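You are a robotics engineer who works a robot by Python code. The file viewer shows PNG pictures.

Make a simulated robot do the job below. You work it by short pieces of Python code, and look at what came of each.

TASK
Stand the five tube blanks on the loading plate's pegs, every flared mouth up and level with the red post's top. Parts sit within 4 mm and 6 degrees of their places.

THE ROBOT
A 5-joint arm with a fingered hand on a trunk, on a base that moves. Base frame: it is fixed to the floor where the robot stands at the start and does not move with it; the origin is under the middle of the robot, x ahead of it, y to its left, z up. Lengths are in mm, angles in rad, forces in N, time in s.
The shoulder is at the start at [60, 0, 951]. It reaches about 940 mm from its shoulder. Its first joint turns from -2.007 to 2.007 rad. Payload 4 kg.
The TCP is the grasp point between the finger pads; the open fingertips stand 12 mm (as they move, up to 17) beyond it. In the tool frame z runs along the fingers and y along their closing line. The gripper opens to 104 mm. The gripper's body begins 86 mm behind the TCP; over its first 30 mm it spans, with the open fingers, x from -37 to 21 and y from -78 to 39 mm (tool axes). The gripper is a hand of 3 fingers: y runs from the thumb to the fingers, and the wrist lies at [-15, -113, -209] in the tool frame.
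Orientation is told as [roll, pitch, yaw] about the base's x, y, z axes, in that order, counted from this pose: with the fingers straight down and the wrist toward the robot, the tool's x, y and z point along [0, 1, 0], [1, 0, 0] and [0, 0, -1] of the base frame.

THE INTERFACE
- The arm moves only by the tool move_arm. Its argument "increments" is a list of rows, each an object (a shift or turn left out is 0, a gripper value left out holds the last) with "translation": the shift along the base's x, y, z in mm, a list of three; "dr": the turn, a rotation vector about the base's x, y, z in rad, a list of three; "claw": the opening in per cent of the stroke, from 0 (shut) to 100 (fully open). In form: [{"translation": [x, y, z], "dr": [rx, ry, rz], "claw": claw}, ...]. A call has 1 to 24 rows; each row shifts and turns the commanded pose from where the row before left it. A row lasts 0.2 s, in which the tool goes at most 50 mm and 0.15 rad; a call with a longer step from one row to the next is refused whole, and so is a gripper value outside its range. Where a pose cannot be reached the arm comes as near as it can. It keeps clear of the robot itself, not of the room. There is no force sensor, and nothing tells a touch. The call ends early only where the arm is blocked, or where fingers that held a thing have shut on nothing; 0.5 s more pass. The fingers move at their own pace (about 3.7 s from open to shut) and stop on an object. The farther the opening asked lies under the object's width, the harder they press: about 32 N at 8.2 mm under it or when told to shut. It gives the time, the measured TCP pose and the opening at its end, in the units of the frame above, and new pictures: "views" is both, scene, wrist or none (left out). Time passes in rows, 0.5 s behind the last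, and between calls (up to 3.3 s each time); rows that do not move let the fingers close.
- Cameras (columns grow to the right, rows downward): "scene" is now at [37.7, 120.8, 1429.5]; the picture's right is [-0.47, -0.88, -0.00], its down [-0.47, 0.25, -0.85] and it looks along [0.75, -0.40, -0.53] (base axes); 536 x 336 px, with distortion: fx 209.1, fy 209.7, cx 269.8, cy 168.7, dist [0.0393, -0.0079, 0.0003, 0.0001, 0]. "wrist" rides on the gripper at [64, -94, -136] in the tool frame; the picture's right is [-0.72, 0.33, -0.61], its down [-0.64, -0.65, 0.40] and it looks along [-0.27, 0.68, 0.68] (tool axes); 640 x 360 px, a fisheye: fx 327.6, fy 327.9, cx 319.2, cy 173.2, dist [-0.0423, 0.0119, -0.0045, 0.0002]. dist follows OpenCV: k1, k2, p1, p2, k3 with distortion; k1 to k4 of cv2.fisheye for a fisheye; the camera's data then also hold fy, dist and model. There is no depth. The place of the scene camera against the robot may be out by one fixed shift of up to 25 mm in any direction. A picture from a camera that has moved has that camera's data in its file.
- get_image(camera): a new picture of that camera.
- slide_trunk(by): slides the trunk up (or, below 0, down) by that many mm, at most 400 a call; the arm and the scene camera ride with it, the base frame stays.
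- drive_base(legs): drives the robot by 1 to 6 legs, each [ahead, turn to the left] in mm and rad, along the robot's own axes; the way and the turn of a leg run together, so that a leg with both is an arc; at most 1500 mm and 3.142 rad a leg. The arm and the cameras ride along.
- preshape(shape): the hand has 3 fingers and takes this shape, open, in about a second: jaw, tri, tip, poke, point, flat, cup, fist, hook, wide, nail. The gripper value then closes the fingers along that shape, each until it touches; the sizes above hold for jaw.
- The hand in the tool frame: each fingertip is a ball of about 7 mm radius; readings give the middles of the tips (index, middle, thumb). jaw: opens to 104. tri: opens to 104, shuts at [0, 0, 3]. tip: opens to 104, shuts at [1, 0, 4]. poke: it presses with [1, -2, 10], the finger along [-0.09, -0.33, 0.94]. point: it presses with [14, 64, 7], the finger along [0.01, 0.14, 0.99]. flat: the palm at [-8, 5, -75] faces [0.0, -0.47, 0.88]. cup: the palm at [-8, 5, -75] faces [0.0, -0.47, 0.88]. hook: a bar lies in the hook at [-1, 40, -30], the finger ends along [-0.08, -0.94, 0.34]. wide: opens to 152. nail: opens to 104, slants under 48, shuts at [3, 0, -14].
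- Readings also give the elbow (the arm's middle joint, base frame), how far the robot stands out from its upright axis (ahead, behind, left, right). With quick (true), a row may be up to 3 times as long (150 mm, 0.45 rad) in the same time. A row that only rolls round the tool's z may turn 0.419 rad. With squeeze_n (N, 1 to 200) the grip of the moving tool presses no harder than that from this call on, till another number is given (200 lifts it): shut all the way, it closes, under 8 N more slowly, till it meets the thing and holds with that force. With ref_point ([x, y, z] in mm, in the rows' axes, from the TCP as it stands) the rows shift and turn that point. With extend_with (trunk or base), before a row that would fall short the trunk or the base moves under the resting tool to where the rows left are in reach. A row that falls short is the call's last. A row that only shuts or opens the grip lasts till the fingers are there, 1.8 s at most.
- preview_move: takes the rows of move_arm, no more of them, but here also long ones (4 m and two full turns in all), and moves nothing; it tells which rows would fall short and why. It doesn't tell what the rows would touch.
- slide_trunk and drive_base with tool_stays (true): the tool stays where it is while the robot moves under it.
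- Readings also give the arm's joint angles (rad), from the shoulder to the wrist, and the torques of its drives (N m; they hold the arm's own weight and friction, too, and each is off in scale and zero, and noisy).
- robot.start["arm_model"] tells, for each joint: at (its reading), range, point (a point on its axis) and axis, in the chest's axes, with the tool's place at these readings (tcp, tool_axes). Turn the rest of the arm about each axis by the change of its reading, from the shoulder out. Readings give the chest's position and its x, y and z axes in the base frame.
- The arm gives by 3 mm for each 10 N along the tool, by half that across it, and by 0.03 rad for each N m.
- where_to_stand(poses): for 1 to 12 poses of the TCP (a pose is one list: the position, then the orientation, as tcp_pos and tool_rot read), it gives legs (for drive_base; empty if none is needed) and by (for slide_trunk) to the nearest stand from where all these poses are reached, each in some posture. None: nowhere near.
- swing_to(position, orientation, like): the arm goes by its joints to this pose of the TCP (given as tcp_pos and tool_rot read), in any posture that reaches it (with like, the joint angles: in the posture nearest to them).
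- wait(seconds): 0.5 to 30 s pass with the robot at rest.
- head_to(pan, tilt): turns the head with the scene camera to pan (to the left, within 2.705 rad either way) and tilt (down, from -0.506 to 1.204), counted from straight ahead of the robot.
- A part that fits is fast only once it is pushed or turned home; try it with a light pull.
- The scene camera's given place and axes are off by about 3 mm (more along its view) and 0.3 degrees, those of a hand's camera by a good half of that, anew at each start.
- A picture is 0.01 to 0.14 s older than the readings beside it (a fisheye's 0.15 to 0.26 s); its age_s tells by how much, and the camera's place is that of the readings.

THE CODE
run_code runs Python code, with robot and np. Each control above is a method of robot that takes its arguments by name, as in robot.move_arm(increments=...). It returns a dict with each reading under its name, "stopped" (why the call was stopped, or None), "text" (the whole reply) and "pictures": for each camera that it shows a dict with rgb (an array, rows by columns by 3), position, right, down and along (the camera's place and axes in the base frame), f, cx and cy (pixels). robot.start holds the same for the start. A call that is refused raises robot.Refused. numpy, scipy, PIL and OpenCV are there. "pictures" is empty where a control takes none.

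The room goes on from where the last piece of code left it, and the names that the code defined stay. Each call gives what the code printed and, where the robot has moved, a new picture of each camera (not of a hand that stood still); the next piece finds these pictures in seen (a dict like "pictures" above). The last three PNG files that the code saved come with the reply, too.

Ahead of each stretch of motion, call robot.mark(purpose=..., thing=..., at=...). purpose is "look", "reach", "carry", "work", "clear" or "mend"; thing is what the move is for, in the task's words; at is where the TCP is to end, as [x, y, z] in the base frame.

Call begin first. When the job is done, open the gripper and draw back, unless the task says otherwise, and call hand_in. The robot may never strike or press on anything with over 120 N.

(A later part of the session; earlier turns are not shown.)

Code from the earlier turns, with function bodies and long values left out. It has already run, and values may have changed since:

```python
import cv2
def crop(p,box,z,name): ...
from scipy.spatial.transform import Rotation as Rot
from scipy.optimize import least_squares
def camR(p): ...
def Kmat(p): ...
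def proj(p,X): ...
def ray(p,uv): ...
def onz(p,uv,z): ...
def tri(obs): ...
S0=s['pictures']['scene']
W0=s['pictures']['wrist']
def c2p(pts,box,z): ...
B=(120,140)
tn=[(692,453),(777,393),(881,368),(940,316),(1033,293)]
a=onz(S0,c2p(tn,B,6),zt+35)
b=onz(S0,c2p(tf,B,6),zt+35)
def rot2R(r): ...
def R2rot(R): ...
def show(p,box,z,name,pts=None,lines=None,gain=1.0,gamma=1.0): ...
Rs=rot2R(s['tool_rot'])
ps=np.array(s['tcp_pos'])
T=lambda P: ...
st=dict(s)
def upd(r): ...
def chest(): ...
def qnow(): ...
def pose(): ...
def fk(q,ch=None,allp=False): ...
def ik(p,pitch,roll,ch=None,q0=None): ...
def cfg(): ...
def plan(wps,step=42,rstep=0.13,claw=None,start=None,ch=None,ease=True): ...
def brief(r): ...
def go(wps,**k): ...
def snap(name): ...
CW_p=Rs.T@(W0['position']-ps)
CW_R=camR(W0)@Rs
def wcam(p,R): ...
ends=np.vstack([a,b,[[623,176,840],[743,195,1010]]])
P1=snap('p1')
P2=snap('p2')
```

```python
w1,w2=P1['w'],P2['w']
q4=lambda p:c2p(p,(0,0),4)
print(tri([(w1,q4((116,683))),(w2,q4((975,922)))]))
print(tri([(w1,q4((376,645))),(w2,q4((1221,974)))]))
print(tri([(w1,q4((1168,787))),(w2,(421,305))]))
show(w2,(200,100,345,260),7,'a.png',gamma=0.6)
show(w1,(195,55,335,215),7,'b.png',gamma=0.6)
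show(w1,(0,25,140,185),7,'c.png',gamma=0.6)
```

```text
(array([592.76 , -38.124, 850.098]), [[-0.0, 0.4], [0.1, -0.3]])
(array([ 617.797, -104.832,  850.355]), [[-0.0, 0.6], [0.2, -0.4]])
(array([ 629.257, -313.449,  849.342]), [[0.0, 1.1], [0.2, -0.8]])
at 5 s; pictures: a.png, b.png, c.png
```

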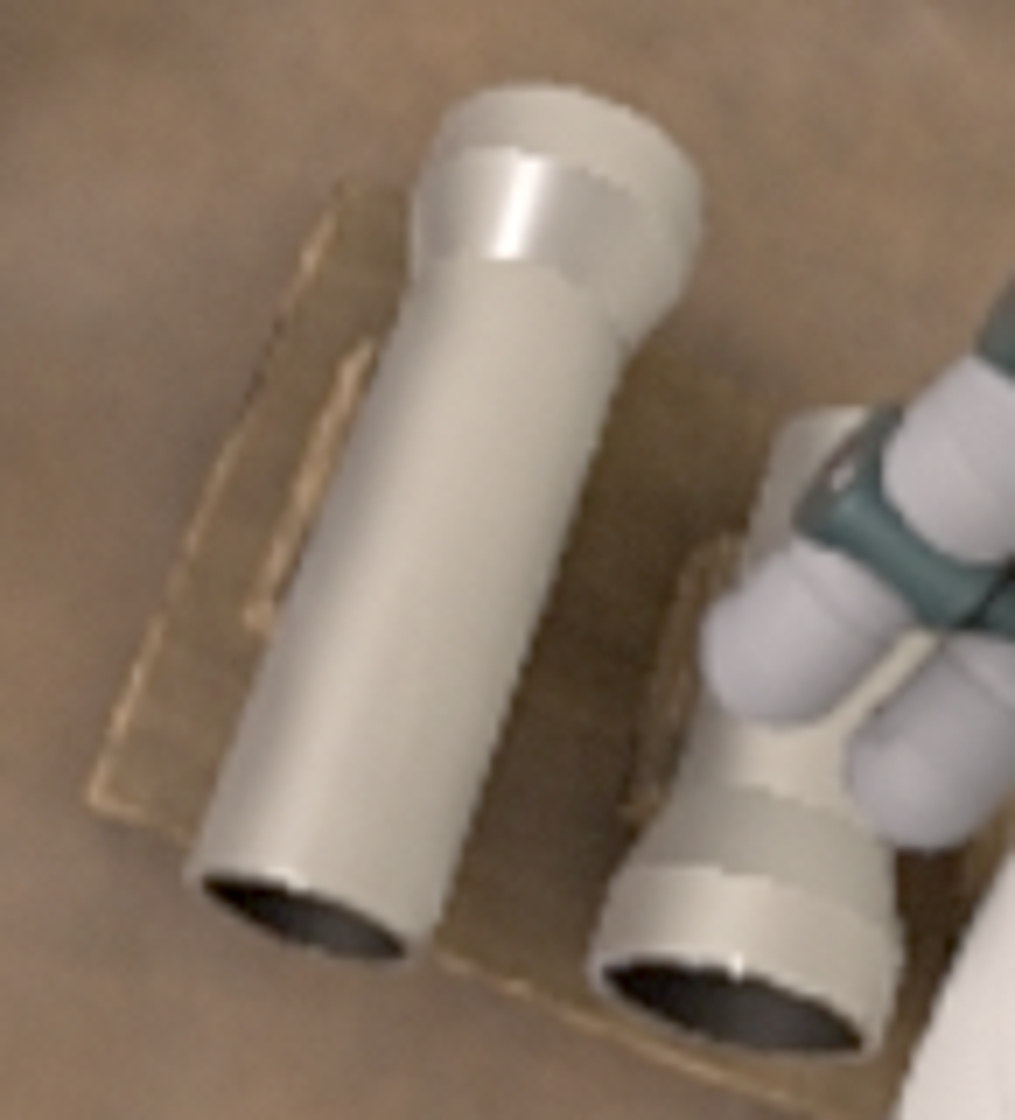

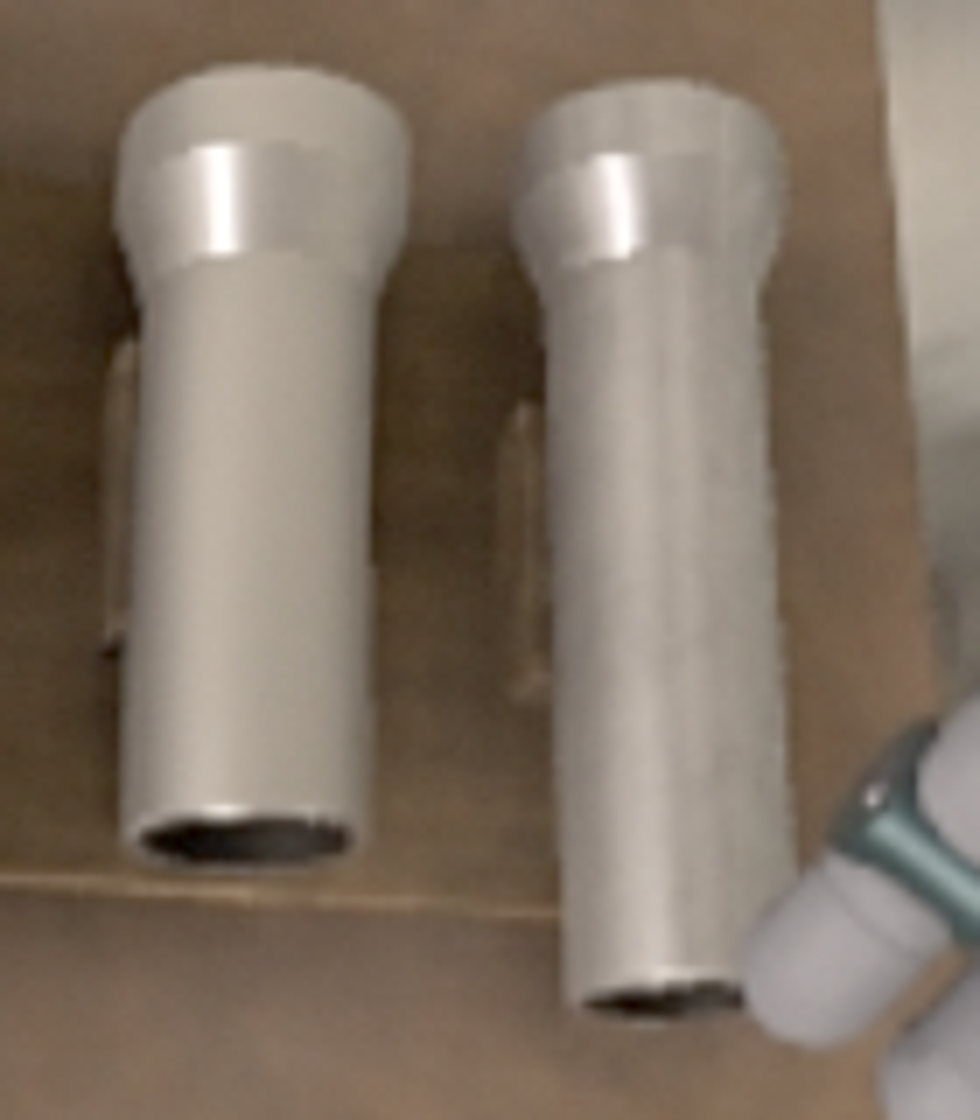

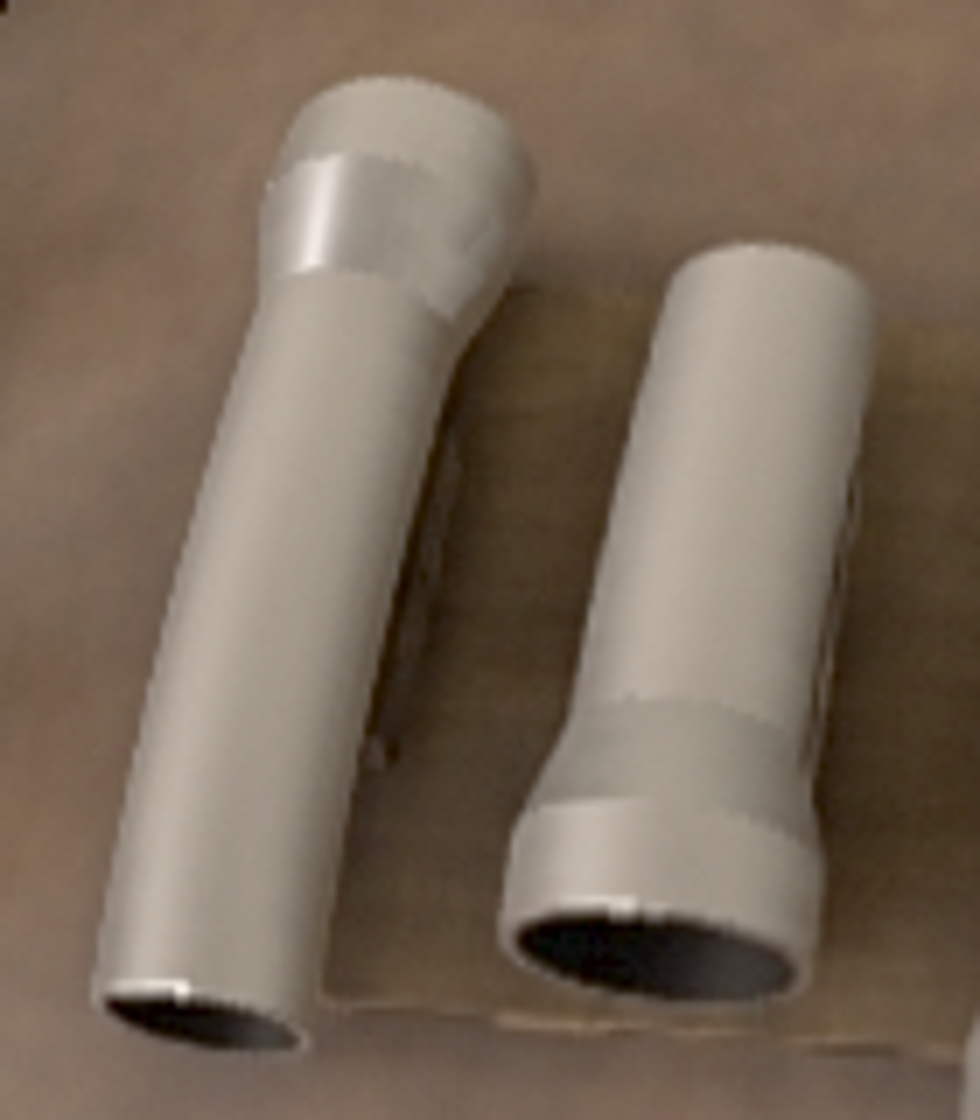

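```python
from scipy.ndimage import map_coordinates,gaussian_filter
def unit(v): v=np.array(v,float);return v/np.linalg.norm(v)
def edges(sol,cam,nc=36):
    o,u,prof=sol['o'],sol['u'],sol['prof'];c=cam['position']-o;cs=c@u;e1=c-cs*u;D=np.linalg.norm(e1);e1/=D;e2=np.cross(u,e1)
    X=[];Tn=[]
    for (s0,r0),(s1,r1),n in zip(prof,prof[1:],sol['n']):
        if n==0: continue
        k=(r1-r0)/(s1-s0);ca=np.clip((r0+k*(cs-s0))/D,-1,1);sa=np.sqrt(1-ca*ca)
        for sg in(1,-1):
            d=ca*e1+sg*sa*e2;A=o+s0*u+r0*d;Bb=o+s1*u+r1*d
            t=(np.arange(n)+.5)/n;X.append(A+t[:,None]*(Bb-A));Tn.append(np.tile(unit(Bb-A),(n,1)))
    th=(np.arange(nc)+.5)/nc*2*np.pi
    for s0,r0 in sol['circ']:
        X.append(o+s0*u+r0*(np.outer(np.cos(th),e1)+np.outer(np.sin(th),e2)));Tn.append(np.outer(-np.sin(th),e1)+np.outer(np.cos(th),e2))
    return np.vstack(X),np.vstack(Tn)
def inside(sol,X,m=0.25):
    d=X-sol['o'];sx=d@sol['u'];r=np.linalg.norm(d-sx[...,None]*sol['u'],axis=-1);P=np.array(sol['prof'])
    rr=np.minimum(np.interp(sx-m,P[:,0],P[:,1],left=-1,right=-1),np.interp(sx+m,P[:,0],P[:,1],left=-1,right=-1))
    return r<rr-m
def alledges(sols,cam):
    E=[edges(so,cam) for so in sols];return np.vstack([e[0] for e in E]),np.vstack([e[1] for e in E])
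def visible(sols,cam,X,mask=None):
    v=cam['position']-X;v/=np.linalg.norm(v,axis=1)[:,None]
    Y=X[:,None]+v[:,None]*np.r_[0.7,1.5,np.arange(3,260,2.5)][None,:,None];vis=np.ones(len(X),bool)
    for so in sols: vis&=~inside(so,Y).any(1)
    uv=proj(cam,X);h,w=cam['rgb'].shape[:2];vis&=(uv[:,0]>3)&(uv[:,0]<w-4)&(uv[:,1]>3)&(uv[:,1]<h-4)
    if mask is not None:
        vis&=~mask[np.clip(uv[:,1].round().astype(int),0,h-1),np.clip(uv[:,0].round().astype(int),0,w-1)]
    return vis
def fit(model,x0,sig,wins=(5,3,2,1.5),masks=None,occ=(),thr=4,verbose=True):
    "model(x)-> list of (cam, solids)"
    x0=np.array(x0,float);x=x0.copy();sig=np.array(sig,float)
    for win in wins:
        data=[]
        for i,(cam,sols) in enumerate(model(x)):
            X,Tn=alledges(sols,cam);vis=visible(list(sols)+list(occ),cam,X,None if masks is None else masks[i])
            uv=proj(cam,X);t=proj(cam,X+0.1*Tn)-uv;t/=np.linalg.norm(t,axis=1)[:,None];n=np.c_[-t[:,1],t[:,0]]
            im=gaussian_filter(np.sqrt(cam['rgb'].astype(float)*255)*0+cam['rgb'].astype(float),(0.5,0.5,0))
            off=np.arange(-win,win+.01,0.1);g=np.zeros((len(X),len(off),3))
            for dt in(-1,0,1):
                for sg in(1,-1):
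                    Pp=uv[:,None]+n[:,None]*(off+sg*.6)[None,:,None]+dt*t[:,None]*0.8
                    for ch in range(3): g[...,ch]+=sg*map_coordinates(im[...,ch],[Pp[...,1],Pp[...,0]],order=3,mode='nearest')/3
            g=np.linalg.norm(g,axis=2);j=g.argmax(1);gm=g.max(1)
            ok=vis&(j>0)&(j<len(off)-1)&(gm>thr)
            data.append((ok,(uv+n*off[j][:,None])[ok],n[ok],np.minimum(1,gm[ok]/20)))
        def res(x):
            out=[(x-x0)/sig*0.5]
            for (cam,sols),(ok,tg,n,w) in zip(model(x),data):
                out.append(((proj(cam,alledges(sols,cam)[0][ok])-tg)*n).sum(1)*w if ok.any() else np.zeros(0))
            r=np.concatenate(out[1:]);r=np.sign(r)*np.sqrt(0.25*np.log1p((r/0.5)**2))
            return np.r_[out[0],r]
        rr=least_squares(res,x,x_scale=sig,max_nfev=15);x=rr.x
    if verbose: print('n',[int(d[0].sum()) for d in data],'rms',np.sqrt(np.mean(rr.fun[len(x):]**2)).round(3))
    return x
def overlay(cam,sols,box,z,name,mask=None,occ=(),gamma=0.75):
    X,_=alledges(sols,cam);show(cam,box,z,name,pts=X[visible(list(sols)+list(occ),cam,X,mask)],gamma=gamma)
def tube(o,u,L,g):
    r,R,l1,l2,w=g
    return dict(o=np.array(o,float),u=unit(u),prof=[(0,r),(L-l1-l2,r),(L-l1,R),(L,R)],n=[24,4,3],circ=[(0,r-w),(L,R-w),(0,r),(L,R),(L-l1,R),(L-l1-l2,r)])
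def polymask(pts,shape=(360,640)):
    m=np.zeros(shape,np.uint8);cv2.fillPoly(m,[np.array(pts,np.int32)],1);return m>0
HM=polymask([(297,195),(312,163),(350,125),(410,95),(640,140),(640,360),(490,360),(440,275),(360,318),(280,318),(258,290),(270,266),(320,258),(325,225)])
def racktubes(x):
    out=[]
    for i in range(5):
        nx,ny,nz,yaw,L=x[5+5*i:10+5*i];u=np.array([np.cos(yaw),np.sin(yaw),0]);o=np.array([nx,ny,nz])
        if i in(1,2): o=o+L*u;u=-u
        t=tube(o,u,L,x[:5]);t['L']=L
        t['circ']=[t['circ'][k] for k in((1,2,4,5) if i in(1,2) else (0,3,4,5))]
        out.append(t)
    return out
ne=onz(w1,q4([(116,683),(376,645),(646,762),(921,699),(1168,787)]),850);print(ne)
x0=[16,20,13,15,1.5]
for i,L in enumerate([131,98,162,114,147]): x0+=list(ne[i])+[0.155,L]
xt=fit(lambda x:[(w1,racktubes(x)),(w2,racktubes(x))],x0,[2,2,3,3,1]+[5,5,1,.05,6]*5,masks=[HM,HM])
print(xt[:5]);print(xt[5:].reshape(5,5))
overlay(w1,racktubes(xt),(0,20,330,220),4,'a.png',HM)
overlay(w2,racktubes(xt),(200,100,450,320),4,'b.png',HM)
```

```text
[[ 593.094  -37.983  850.   ]
 [ 618.404 -104.628  850.   ]
 [ 607.223 -177.026  850.   ]
 [ 638.281 -242.164  850.   ]
 [ 630.282 -312.995  850.   ]]
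n [714, 265] rms 0.321
[17.96  23.388 13.806 15.7    2.763]
[[ 592.207  -38.008  850.428    0.162  133.002]
 [ 617.445 -104.319  850.319    0.163   99.309]
 [ 607.047 -176.533  850.517    0.161  164.698]
 [ 637.9   -242.025  850.2      0.16   115.014]
 [ 629.051 -313.65   850.756    0.161  148.627]]
at 5 s; pictures: a.png, b.png
```

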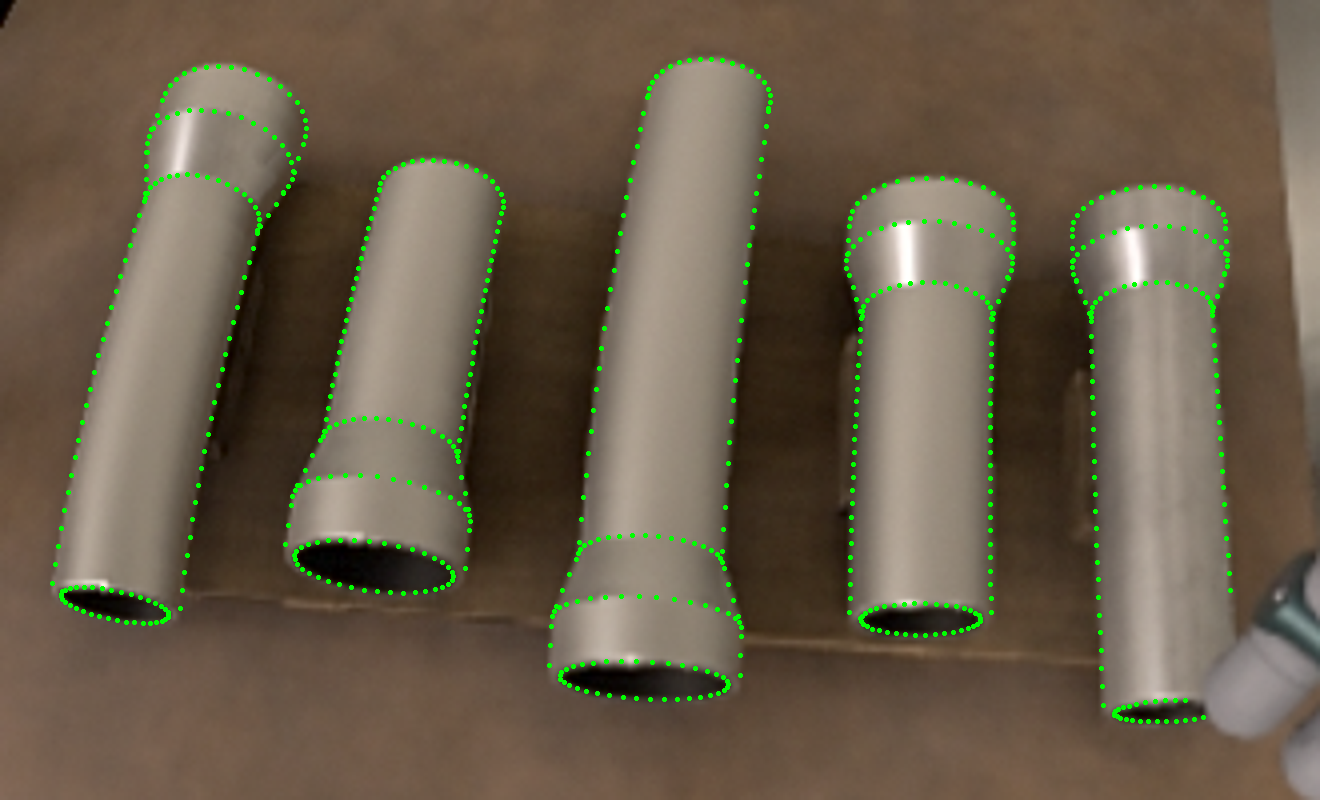

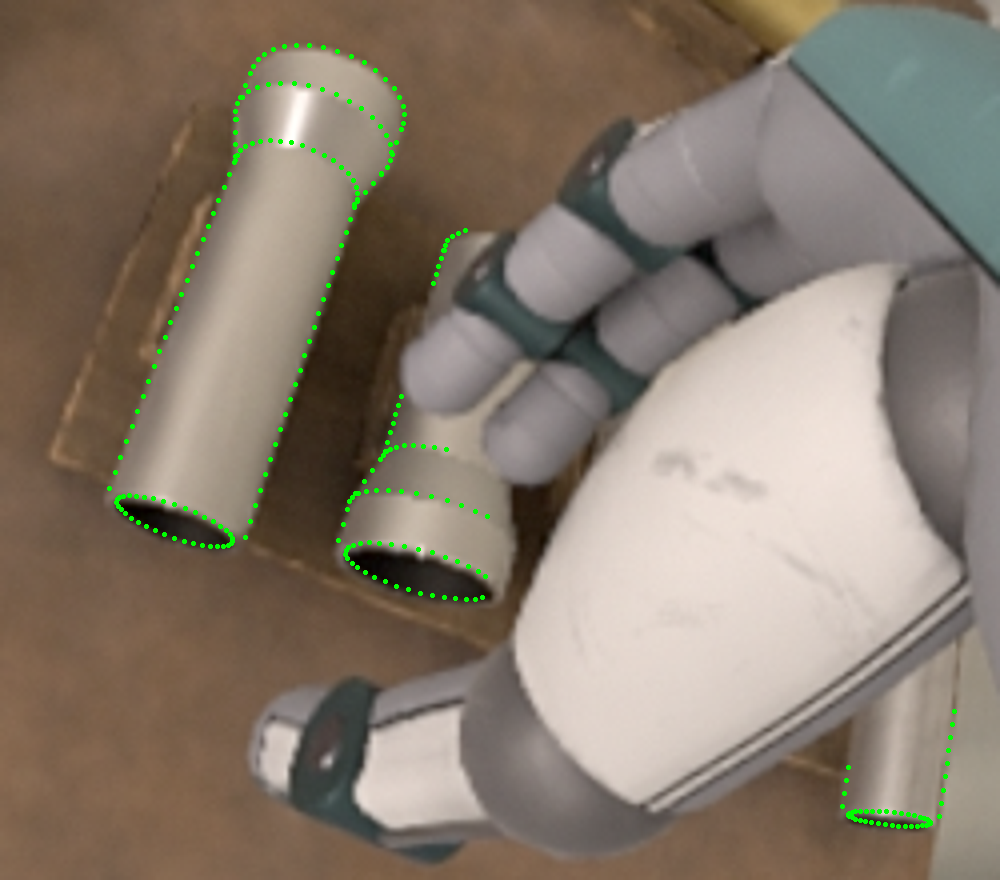

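```python
TUB=racktubes(xt);G=xt[:5]
def adj(cam,d):
    c=dict(cam);c['position']=cam['position']+d[:3]
    if len(d)>3:
        M=camR(cam)@Rot.from_rotvec(d[3:6]).as_matrix().T;c['right'],c['down'],c['along']=M
    return c
near=xt[5:].reshape(5,5)[:,:3]
rr=least_squares(lambda d:np.r_[(proj(adj(S0,d),near)-c2p(tn,B,6)).ravel(),d/50],np.zeros(3));print(rr.x)
dS=fit(lambda d:[(adj(S0,d),TUB)],np.r_[rr.x,0,0,0],[20,20,20,.004,.004,.004],wins=(1.5,1));print(dS)
Sa=adj(S0,dS)
for n,pw,psn in [('B',(620,178),(360,412)),('C',(540,437),(440,445)),('D',(118,266),(200,606)),('E',(203,580),(366,620)),('bolt',(361,412),(338,590))]:
    print(n,tri([(w2,q4(pw)),(Sa,c2p(psn,B,6))]))
print('rack corner',tri([(w2,c2p((92,800),(200,100),7)),(Sa,c2p((650,497),B,6))]))
print('table corner',tri([(Sa,c2p((503,135),(240,180),6)),(W0,c2p((107,317),(0,170),6))]))
U=np.array([np.cos(.1612),np.sin(.1612),0]);V=np.array([-U[1],U[0],0]);Z=np.array([0,0,1.])
RK=np.array([U,V,Z])
print('near in rack',near@RK.T)
for z in(815,820,825,830,835,840):
    print(z,'front edge',(onz(w1,q4([(300,683),(900,728)]),z)@U),(onz(w2,q4([(1100,965)]),z)@U),onz(Sa,c2p([(930,357)],B,6),z)@U,
      'right table edge',onz(w1,q4([(1295,400)]),z)@V,onz(w2,[(437,300)],z)@V,
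      'cradle1 L',(onz(w2,c2p([(355,345),(248,615)],(200,100),7),z)@RK.T)[:,:2].ravel(),'c5 L',(onz(w1,c2p([(515,405),(510,690)],(195,55),7),z)@RK.T)[:,:2].ravel(),'c2 L',(onz(w2,c2p([(695,545),(630,810)],(200,100),7),z)@RK.T)[:,:2].ravel())
```

```text
[-11.94   -4.175 -15.481]
n [686] rms 0.265
[ -9.319  -1.869 -11.955   0.001   0.004  -0.002]
B (array([667.579, 138.609, 902.208]), [[0.1, 1.1], [-0.3, -0.2]])
C (array([597.528, 102.977, 918.867]), [[0.1, 0.3], [-0.1, -0.0]])
D (array([576.106, 230.432, 886.194]), [[0.1, 0.6], [-0.2, -0.1]])
E (array([540.543, 159.499, 871.258]), [[0.2, 0.5], [-0.1, -0.0]])
bolt (array([609.954, 173.723, 828.645]), [[0.2, 0.6], [-0.2, -0.1]])
rack corner (array([597.127,  -7.051, 823.332]), [[-0.2, -0.1], [0.1, -0.0]])
table corner (array([ 524.383, -408.871,  813.681]), [[0.1, 0.0], [-0.1, -0.1]])
near in rack [[ 578.429 -132.566  850.428]
 [ 592.697 -202.068  850.319]
 [ 570.843 -271.677  850.517]
 [ 590.784 -341.272  850.2  ]
 [ 570.553 -410.548  850.756]]
815 front edge [591.974 592.202] [591.642] [593.264] right table edge [-486.469] [-493.224] cradle1 L [ 682.769 -117.375  629.767 -117.419] c5 L [ 684.562 -401.054  630.488 -398.962] c2 L [ 679.883 -188.973  628.378 -191.67 ]
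820 front edge [590.712 590.937] [590.2] [588.731] right table edge [-482.983] [-486.531] cradle1 L [ 679.975 -116.259  627.76  -116.303] c5 L [ 681.938 -398.825  628.66  -396.764] c2 L [ 677.132 -186.795  626.392 -189.452]
825 front edge [589.45  589.672] [588.759] [584.199] right table edge [-479.498] [-479.837] cradle1 L [ 677.182 -115.144  625.753 -115.187] c5 L [ 679.313 -396.596  626.831 -394.566] c2 L [ 674.381 -184.617  624.405 -187.234]
830 front edge [588.188 588.406] [587.318] [579.667] right table edge [-476.012] [-473.144] cradle1 L [ 674.388 -114.029  623.746 -114.071] c5 L [ 676.689 -394.367  625.002 -392.368] c2 L [ 671.63  -182.439  622.419 -185.016]
835 front edge [586.926 587.141] [585.877] [575.135] right table edge [-472.526] [-466.451] cradle1 L [ 671.594 -112.913  621.739 -112.955] c5 L [ 674.064 -392.138  623.173 -390.17 ] c2 L [ 668.88  -180.261  620.432 -182.798]
840 front edge [585.664 585.875] [584.436] [570.603] right table edge [-469.041] [-459.757] cradle1 L [ 668.801 -111.798  619.732 -111.839] c5 L [ 671.44  -389.91   621.345 -387.971] c2 L [ 666.129 -178.083  618.446 -180.58 ]
at 5 s; pictures: none, as the robot has not moved
```

```python
def peg(x,y,zc,g):
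    rc,rp,hp,ch,zb=g
    return dict(o=np.array([x,y,0.]),u=Z,prof=[(zb,rc),(zc,rc),(zc+.01,rp),(zc+hp-ch,rp),(zc+hp,rp-ch)],n=[8,0,8,0],circ=[(zb,rc),(zc,rc),(zc,rp),(zc+hp-ch,rp),(zc+hp,rp-ch)])
def pegs(x): return [peg(*x[5+3*i:8+3*i],x[:5]) for i in range(5)]
x0=[20,14,34,3,826, 654,217,901, 667.6,138.6,868, 597.5,103,885, 576,230.4,852, 540.5,159.5,837]
xp=fit(lambda x:[(w2,pegs(x)),(Sa,pegs(x))],x0,[2,2,4,2,4]+[4,4,4]*5,wins=(3,2,2,1.5))
print(xp[:5],xp[5:].reshape(5,3),st['stands out'])
overlay(w2,pegs(xp),(0,0,200,210),5,'a.png')
show(w2,(320,35,430,135),9,'b.png',gain=1.8,gamma=0.8)
show(w1,(30,75,140,185),9,'c.png',gain=3,gamma=0.7)
```

```text
n [699, 685] rms 0.367
[ 22.125  15.457  33.287   3.759 833.765] [[655.413 218.792 904.014]
 [668.016 139.458 869.677]
 [596.875 102.826 887.492]
 [576.181 231.011 853.674]
 [540.167 160.442 835.593]] [629.0, 286.0, 326.0, 326.0]
at 5 s; pictures: a.png, b.png, c.png
```

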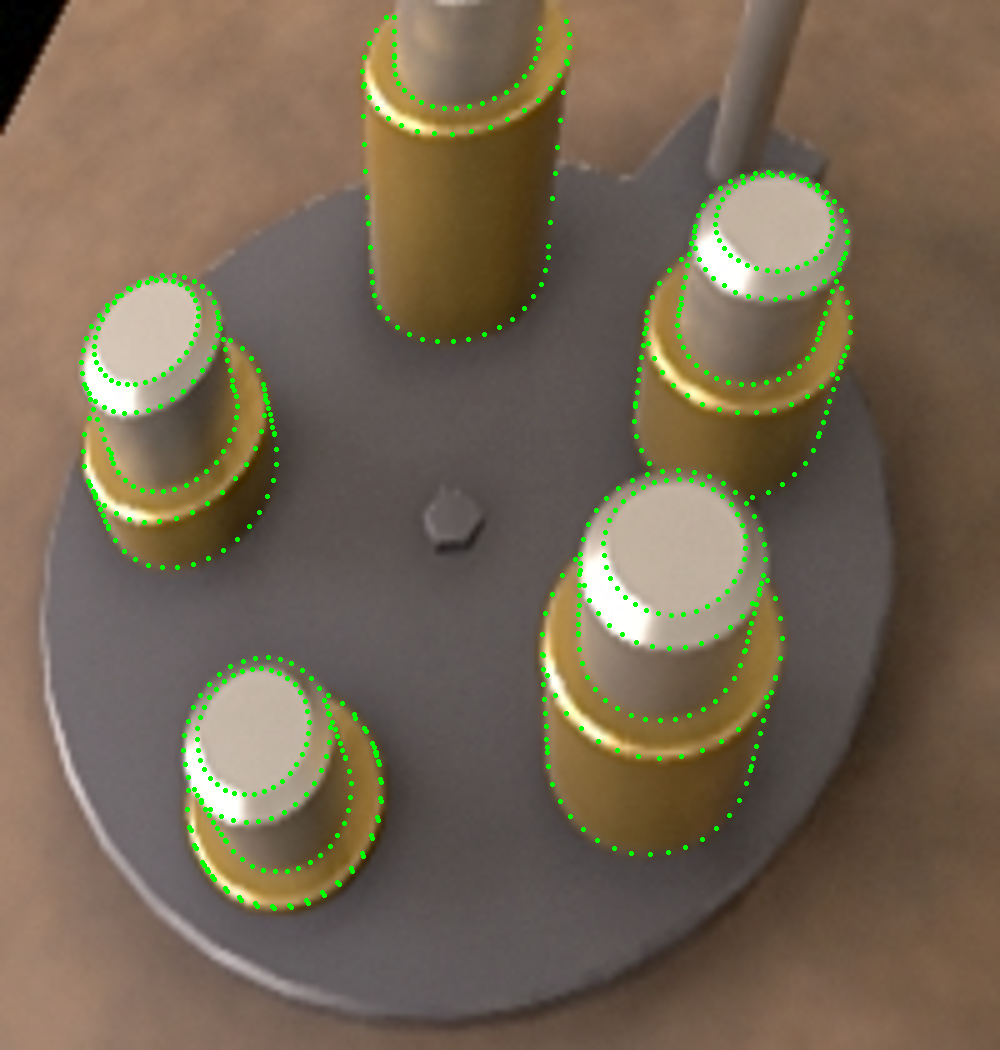

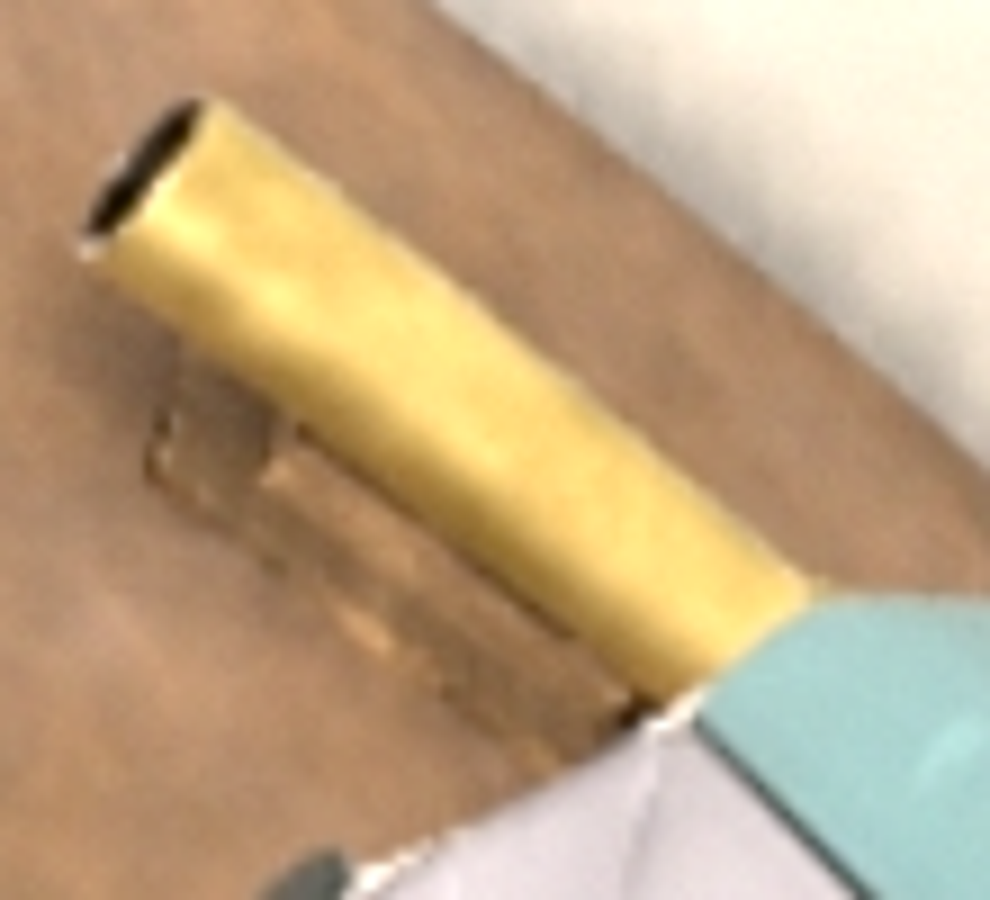

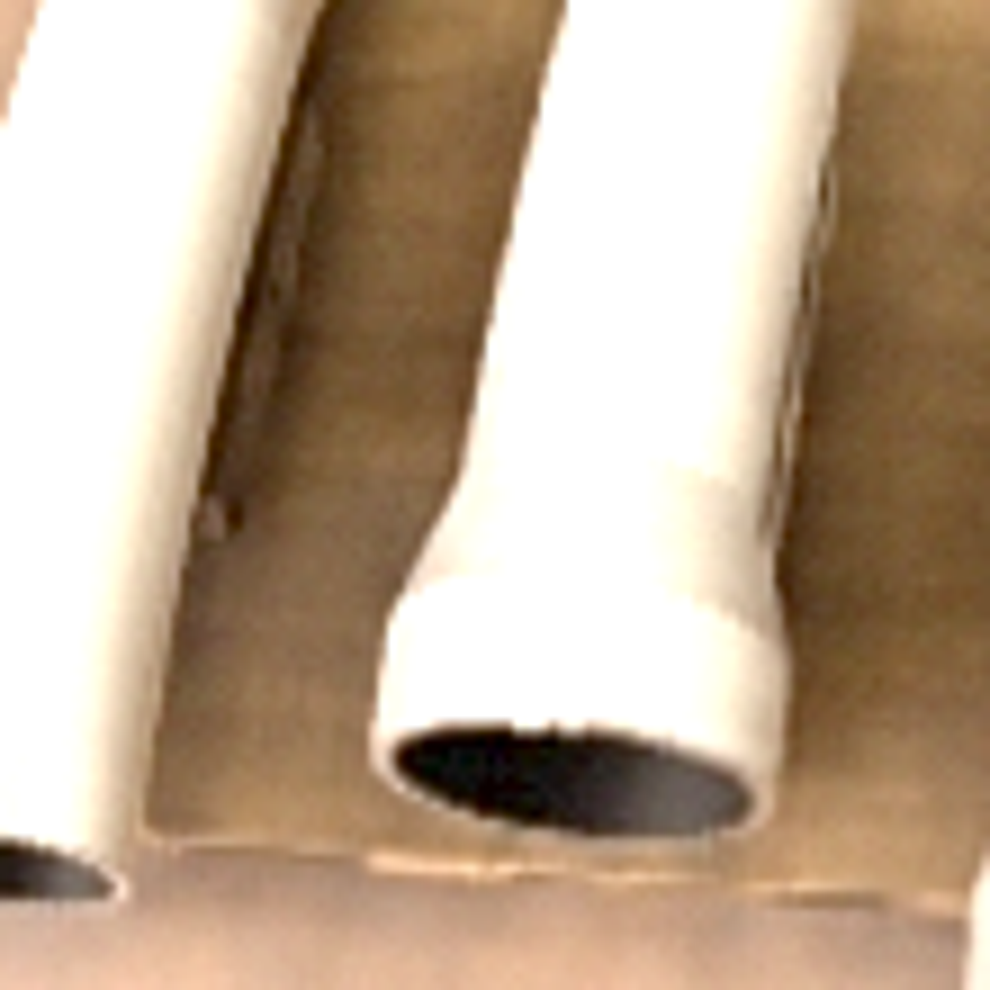

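```python
robot.mark(purpose='look',thing='floor and table legs on the way to the stand',at=st['tcp_pos'])
r=upd(robot.head_to(pan=1.0,tilt=0.95))
S3=r['pictures']['scene'];print({a:b for a,b in S3.items() if a!='rgb'})
show(S3,(0,0,536,336),2,'a.png',gamma=0.7)
```

```text
{'position': array([ -12.7,  246.4, 1390.6]), 'right': array([ 0.841, -0.541,  0.   ]), 'down': array([-0.44 , -0.683, -0.583]), 'along': array([ 0.316,  0.49 , -0.813]), 'f': 209.1, 'cx': 269.8, 'cy': 168.7, 'fy': 209.7, 'dist': array([ 0.039, -0.008,  0.   ,  0.   ,  0.   ]), 'model': 'radial', 'age_s': 0.034}
at 7 s; pictures: scene, wrist, a.png
```

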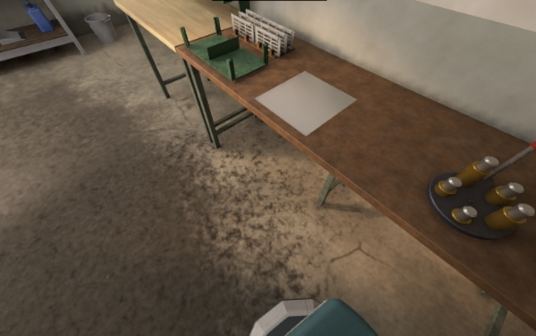

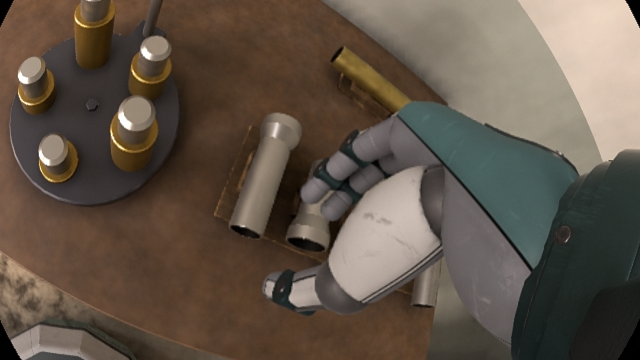

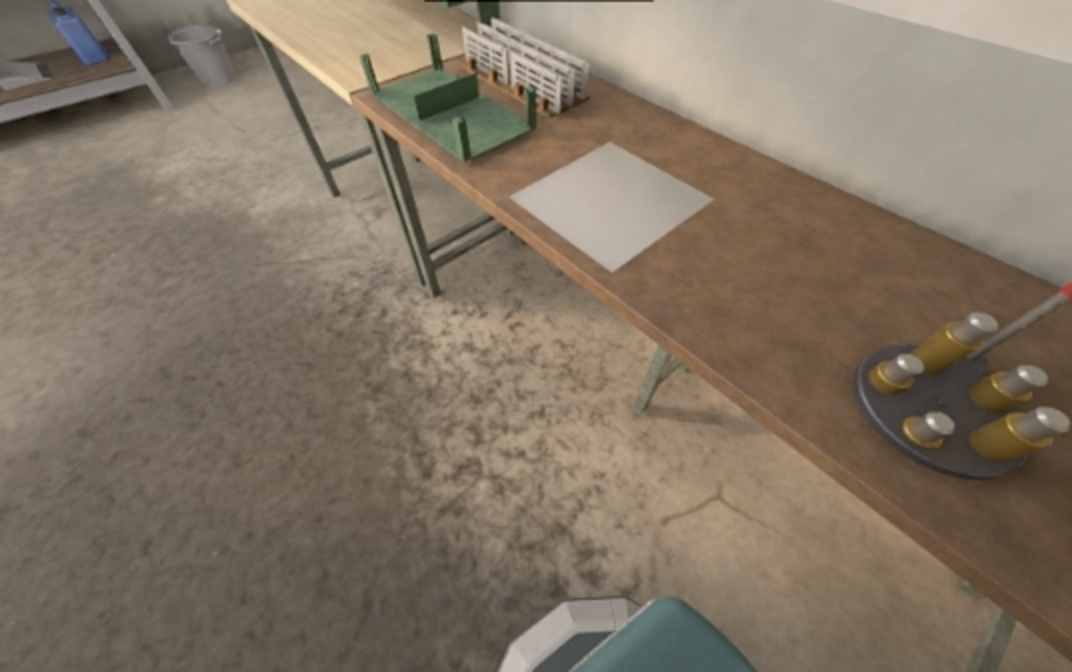

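```python
S3a=adj(S3,dS[:3]);q2=lambda p:c2p(p,(0,0),2)
print('legs',onz(S3a,q2([(638,413),(437,294)]),0)@RK.T)
print('edge',onz(S3a,q2([(352,95),(665,333),(1070,632)]),815)@RK.T)
print('sheet',onz(S3a,q2([(612,268),(713,200)]),815)@RK.T)
print('base corner',tri([(S3a,q2((568,601))),(w2,(45,325))]))
for z in(200,300,400,700,800,900):
    print(z,onz(S3a,q2([(505,660),(568,601),(630,598),(655,599),(680,600),(750,665),(580,668)]),z)[:,:2].round().tolist(), onz(w2,[(5,340),(45,323),(90,328),(125,357)],z)[:,:2].round().tolist())
print('post top',tri([(S3a,q2((1062,297))),(Sa,c2p((218,290),B,6))]))
print(robot.where_to_stand(poses=[[640,-100,850,0,0,-1.41]]))
print(st['tcp_pos'],st['tool_rot'],st['chest position'],st['chest axes'])
show(S3,(280,130,380,230),8,'a.png',gamma=0.7)
overlay(S3a,pegs(xp),(410,130,536,250),8,'b.png')
```

```text
legs [[ 718.966  499.338    0.   ]
 [ 501.988 1456.443    0.   ]]
edge [[ 452.667 1501.885  815.   ]
 [ 449.477  413.378  815.   ]
 [ 451.117 -121.135  815.   ]]
sheet [[496.359 574.59  815.   ]
 [805.987 566.761 815.   ]]
base corner (array([ 103.946,  264.905, -206.92 ]), [[1.1, 4.5], [-3.9, -4.9]])
200 [[-102.0, 264.0], [77.0, 277.0], [205.0, 202.0], [253.0, 169.0], [302.0, 136.0], [346.0, -31.0], [29.0, 163.0]] [[84.0, 276.0], [221.0, 183.0], [294.0, 61.0], [273.0, -62.0]]
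300 [[-95.0, 262.0], [69.0, 274.0], [186.0, 206.0], [230.0, 176.0], [275.0, 146.0], [315.0, -7.0], [25.0, 170.0]] [[127.0, 251.0], [250.0, 168.0], [315.0, 58.0], [297.0, -51.0]]
400 [[-88.0, 261.0], [60.0, 271.0], [166.0, 210.0], [207.0, 182.0], [247.0, 155.0], [284.0, 16.0], [21.0, 177.0]] [[170.0, 226.0], [279.0, 153.0], [336.0, 56.0], [320.0, -41.0]]
700 [[-68.0, 256.0], [35.0, 263.0], [109.0, 220.0], [137.0, 201.0], [165.0, 182.0], [190.0, 86.0], [8.0, 198.0]] [[300.0, 151.0], [365.0, 107.0], [399.0, 49.0], [390.0, -10.0]]
800 [[-61.0, 254.0], [27.0, 260.0], [89.0, 224.0], [113.0, 208.0], [137.0, 191.0], [159.0, 109.0], [3.0, 205.0]] [[343.0, 126.0], [394.0, 91.0], [421.0, 46.0], [413.0, 1.0]]
900 [[-54.0, 252.0], [18.0, 258.0], [70.0, 227.0], [90.0, 214.0], [110.0, 201.0], [128.0, 133.0], [-1.0, 212.0]] [[386.0, 101.0], [423.0, 76.0], [442.0, 44.0], [436.0, 11.0]]
post top (array([746.035, 192.285, 955.207]), [[0.6, -1.0], [0.5, 0.6]])
{'stopped': None, 'text': 'legs: None\nby: None', 'legs': None, 'by': None, 'pictures': {}}
[559.1, -30.2, 1003.9] [0.001, 0.168, -0.089] [0.3, -0.2, 951.2] [[1.0, 0.0, 0.0], [0.0, 1.0, -0.0001], [0.0, 0.0001, 1.0]]
at 7 s; pictures: scene, wrist, a.png, b.png
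```

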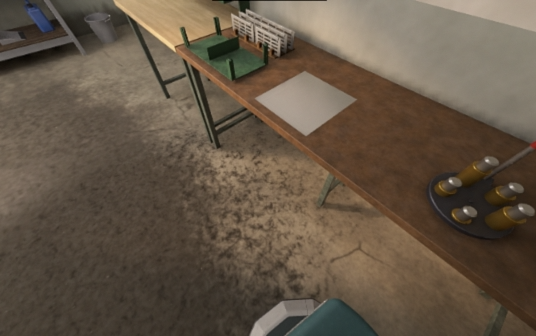

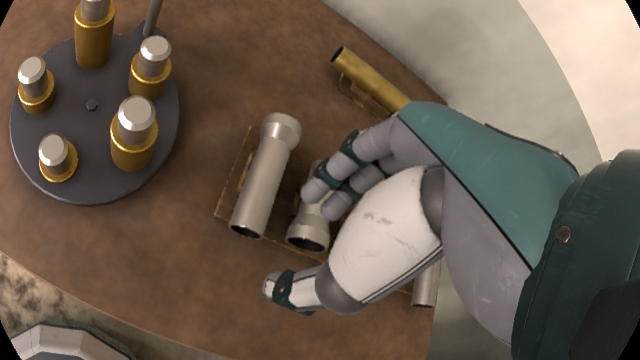

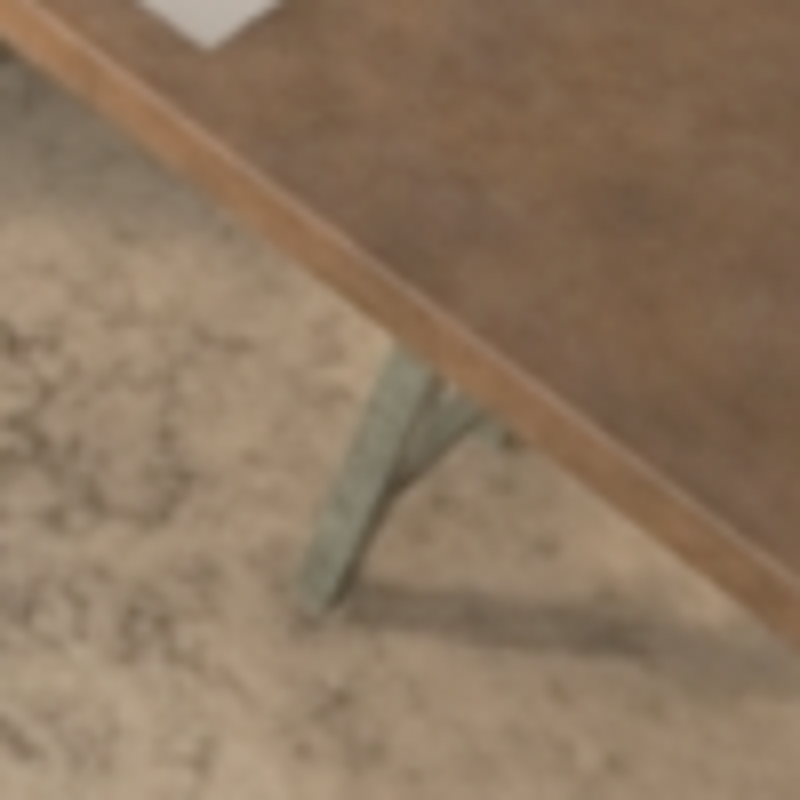

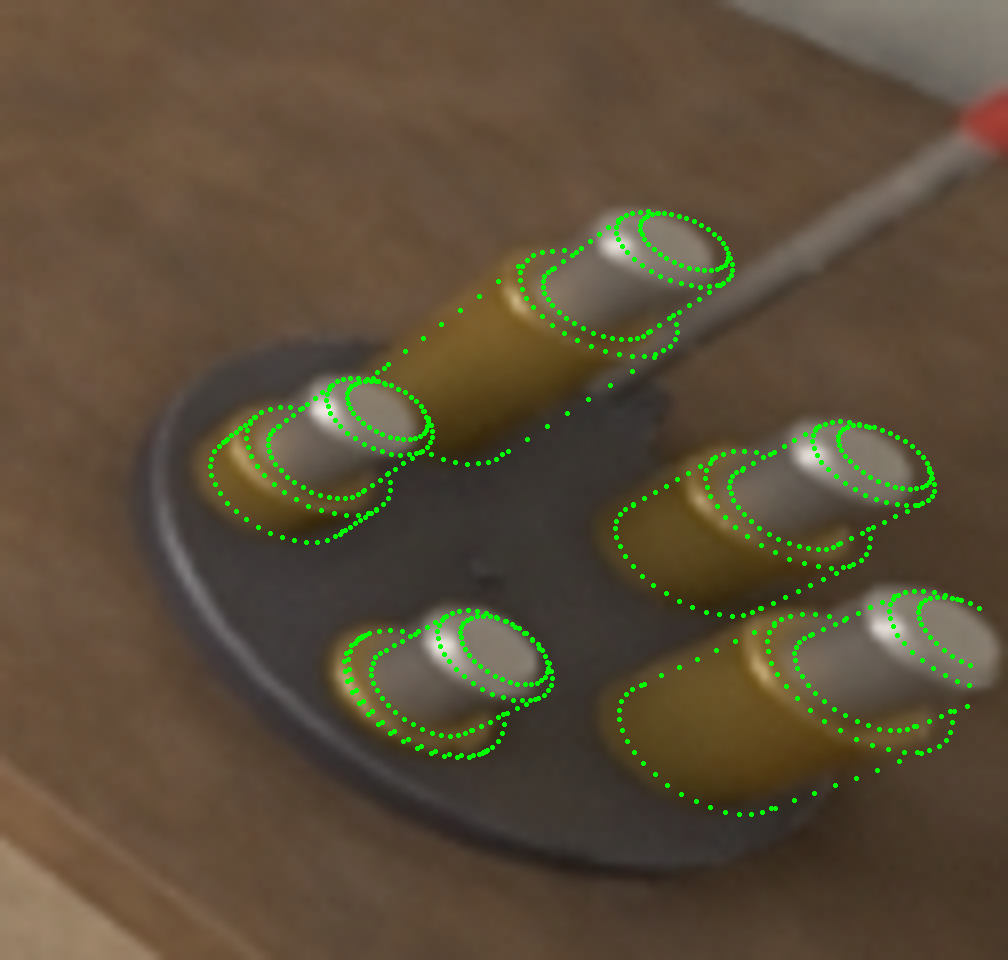

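```python
pp,RR=P2['pose']
def toolray(cam,uv,pp,RR,x):
    v=ray(cam,uv)@RR;o=(cam['position']-pp)@RR;x=np.array(x,float);return o+v*((x-o[0])/v[:,0])[:,None]
show(w2,(250,95,460,325),5,'a.png',gamma=0.8)
show(P1['s'],(260,100,330,190),11,'b.png',gamma=0.7)
show(P2['s'],(195,110,265,200),11,'c.png',gamma=0.7)
```

```text
at 7 s; pictures: a.png, b.png, c.png
```

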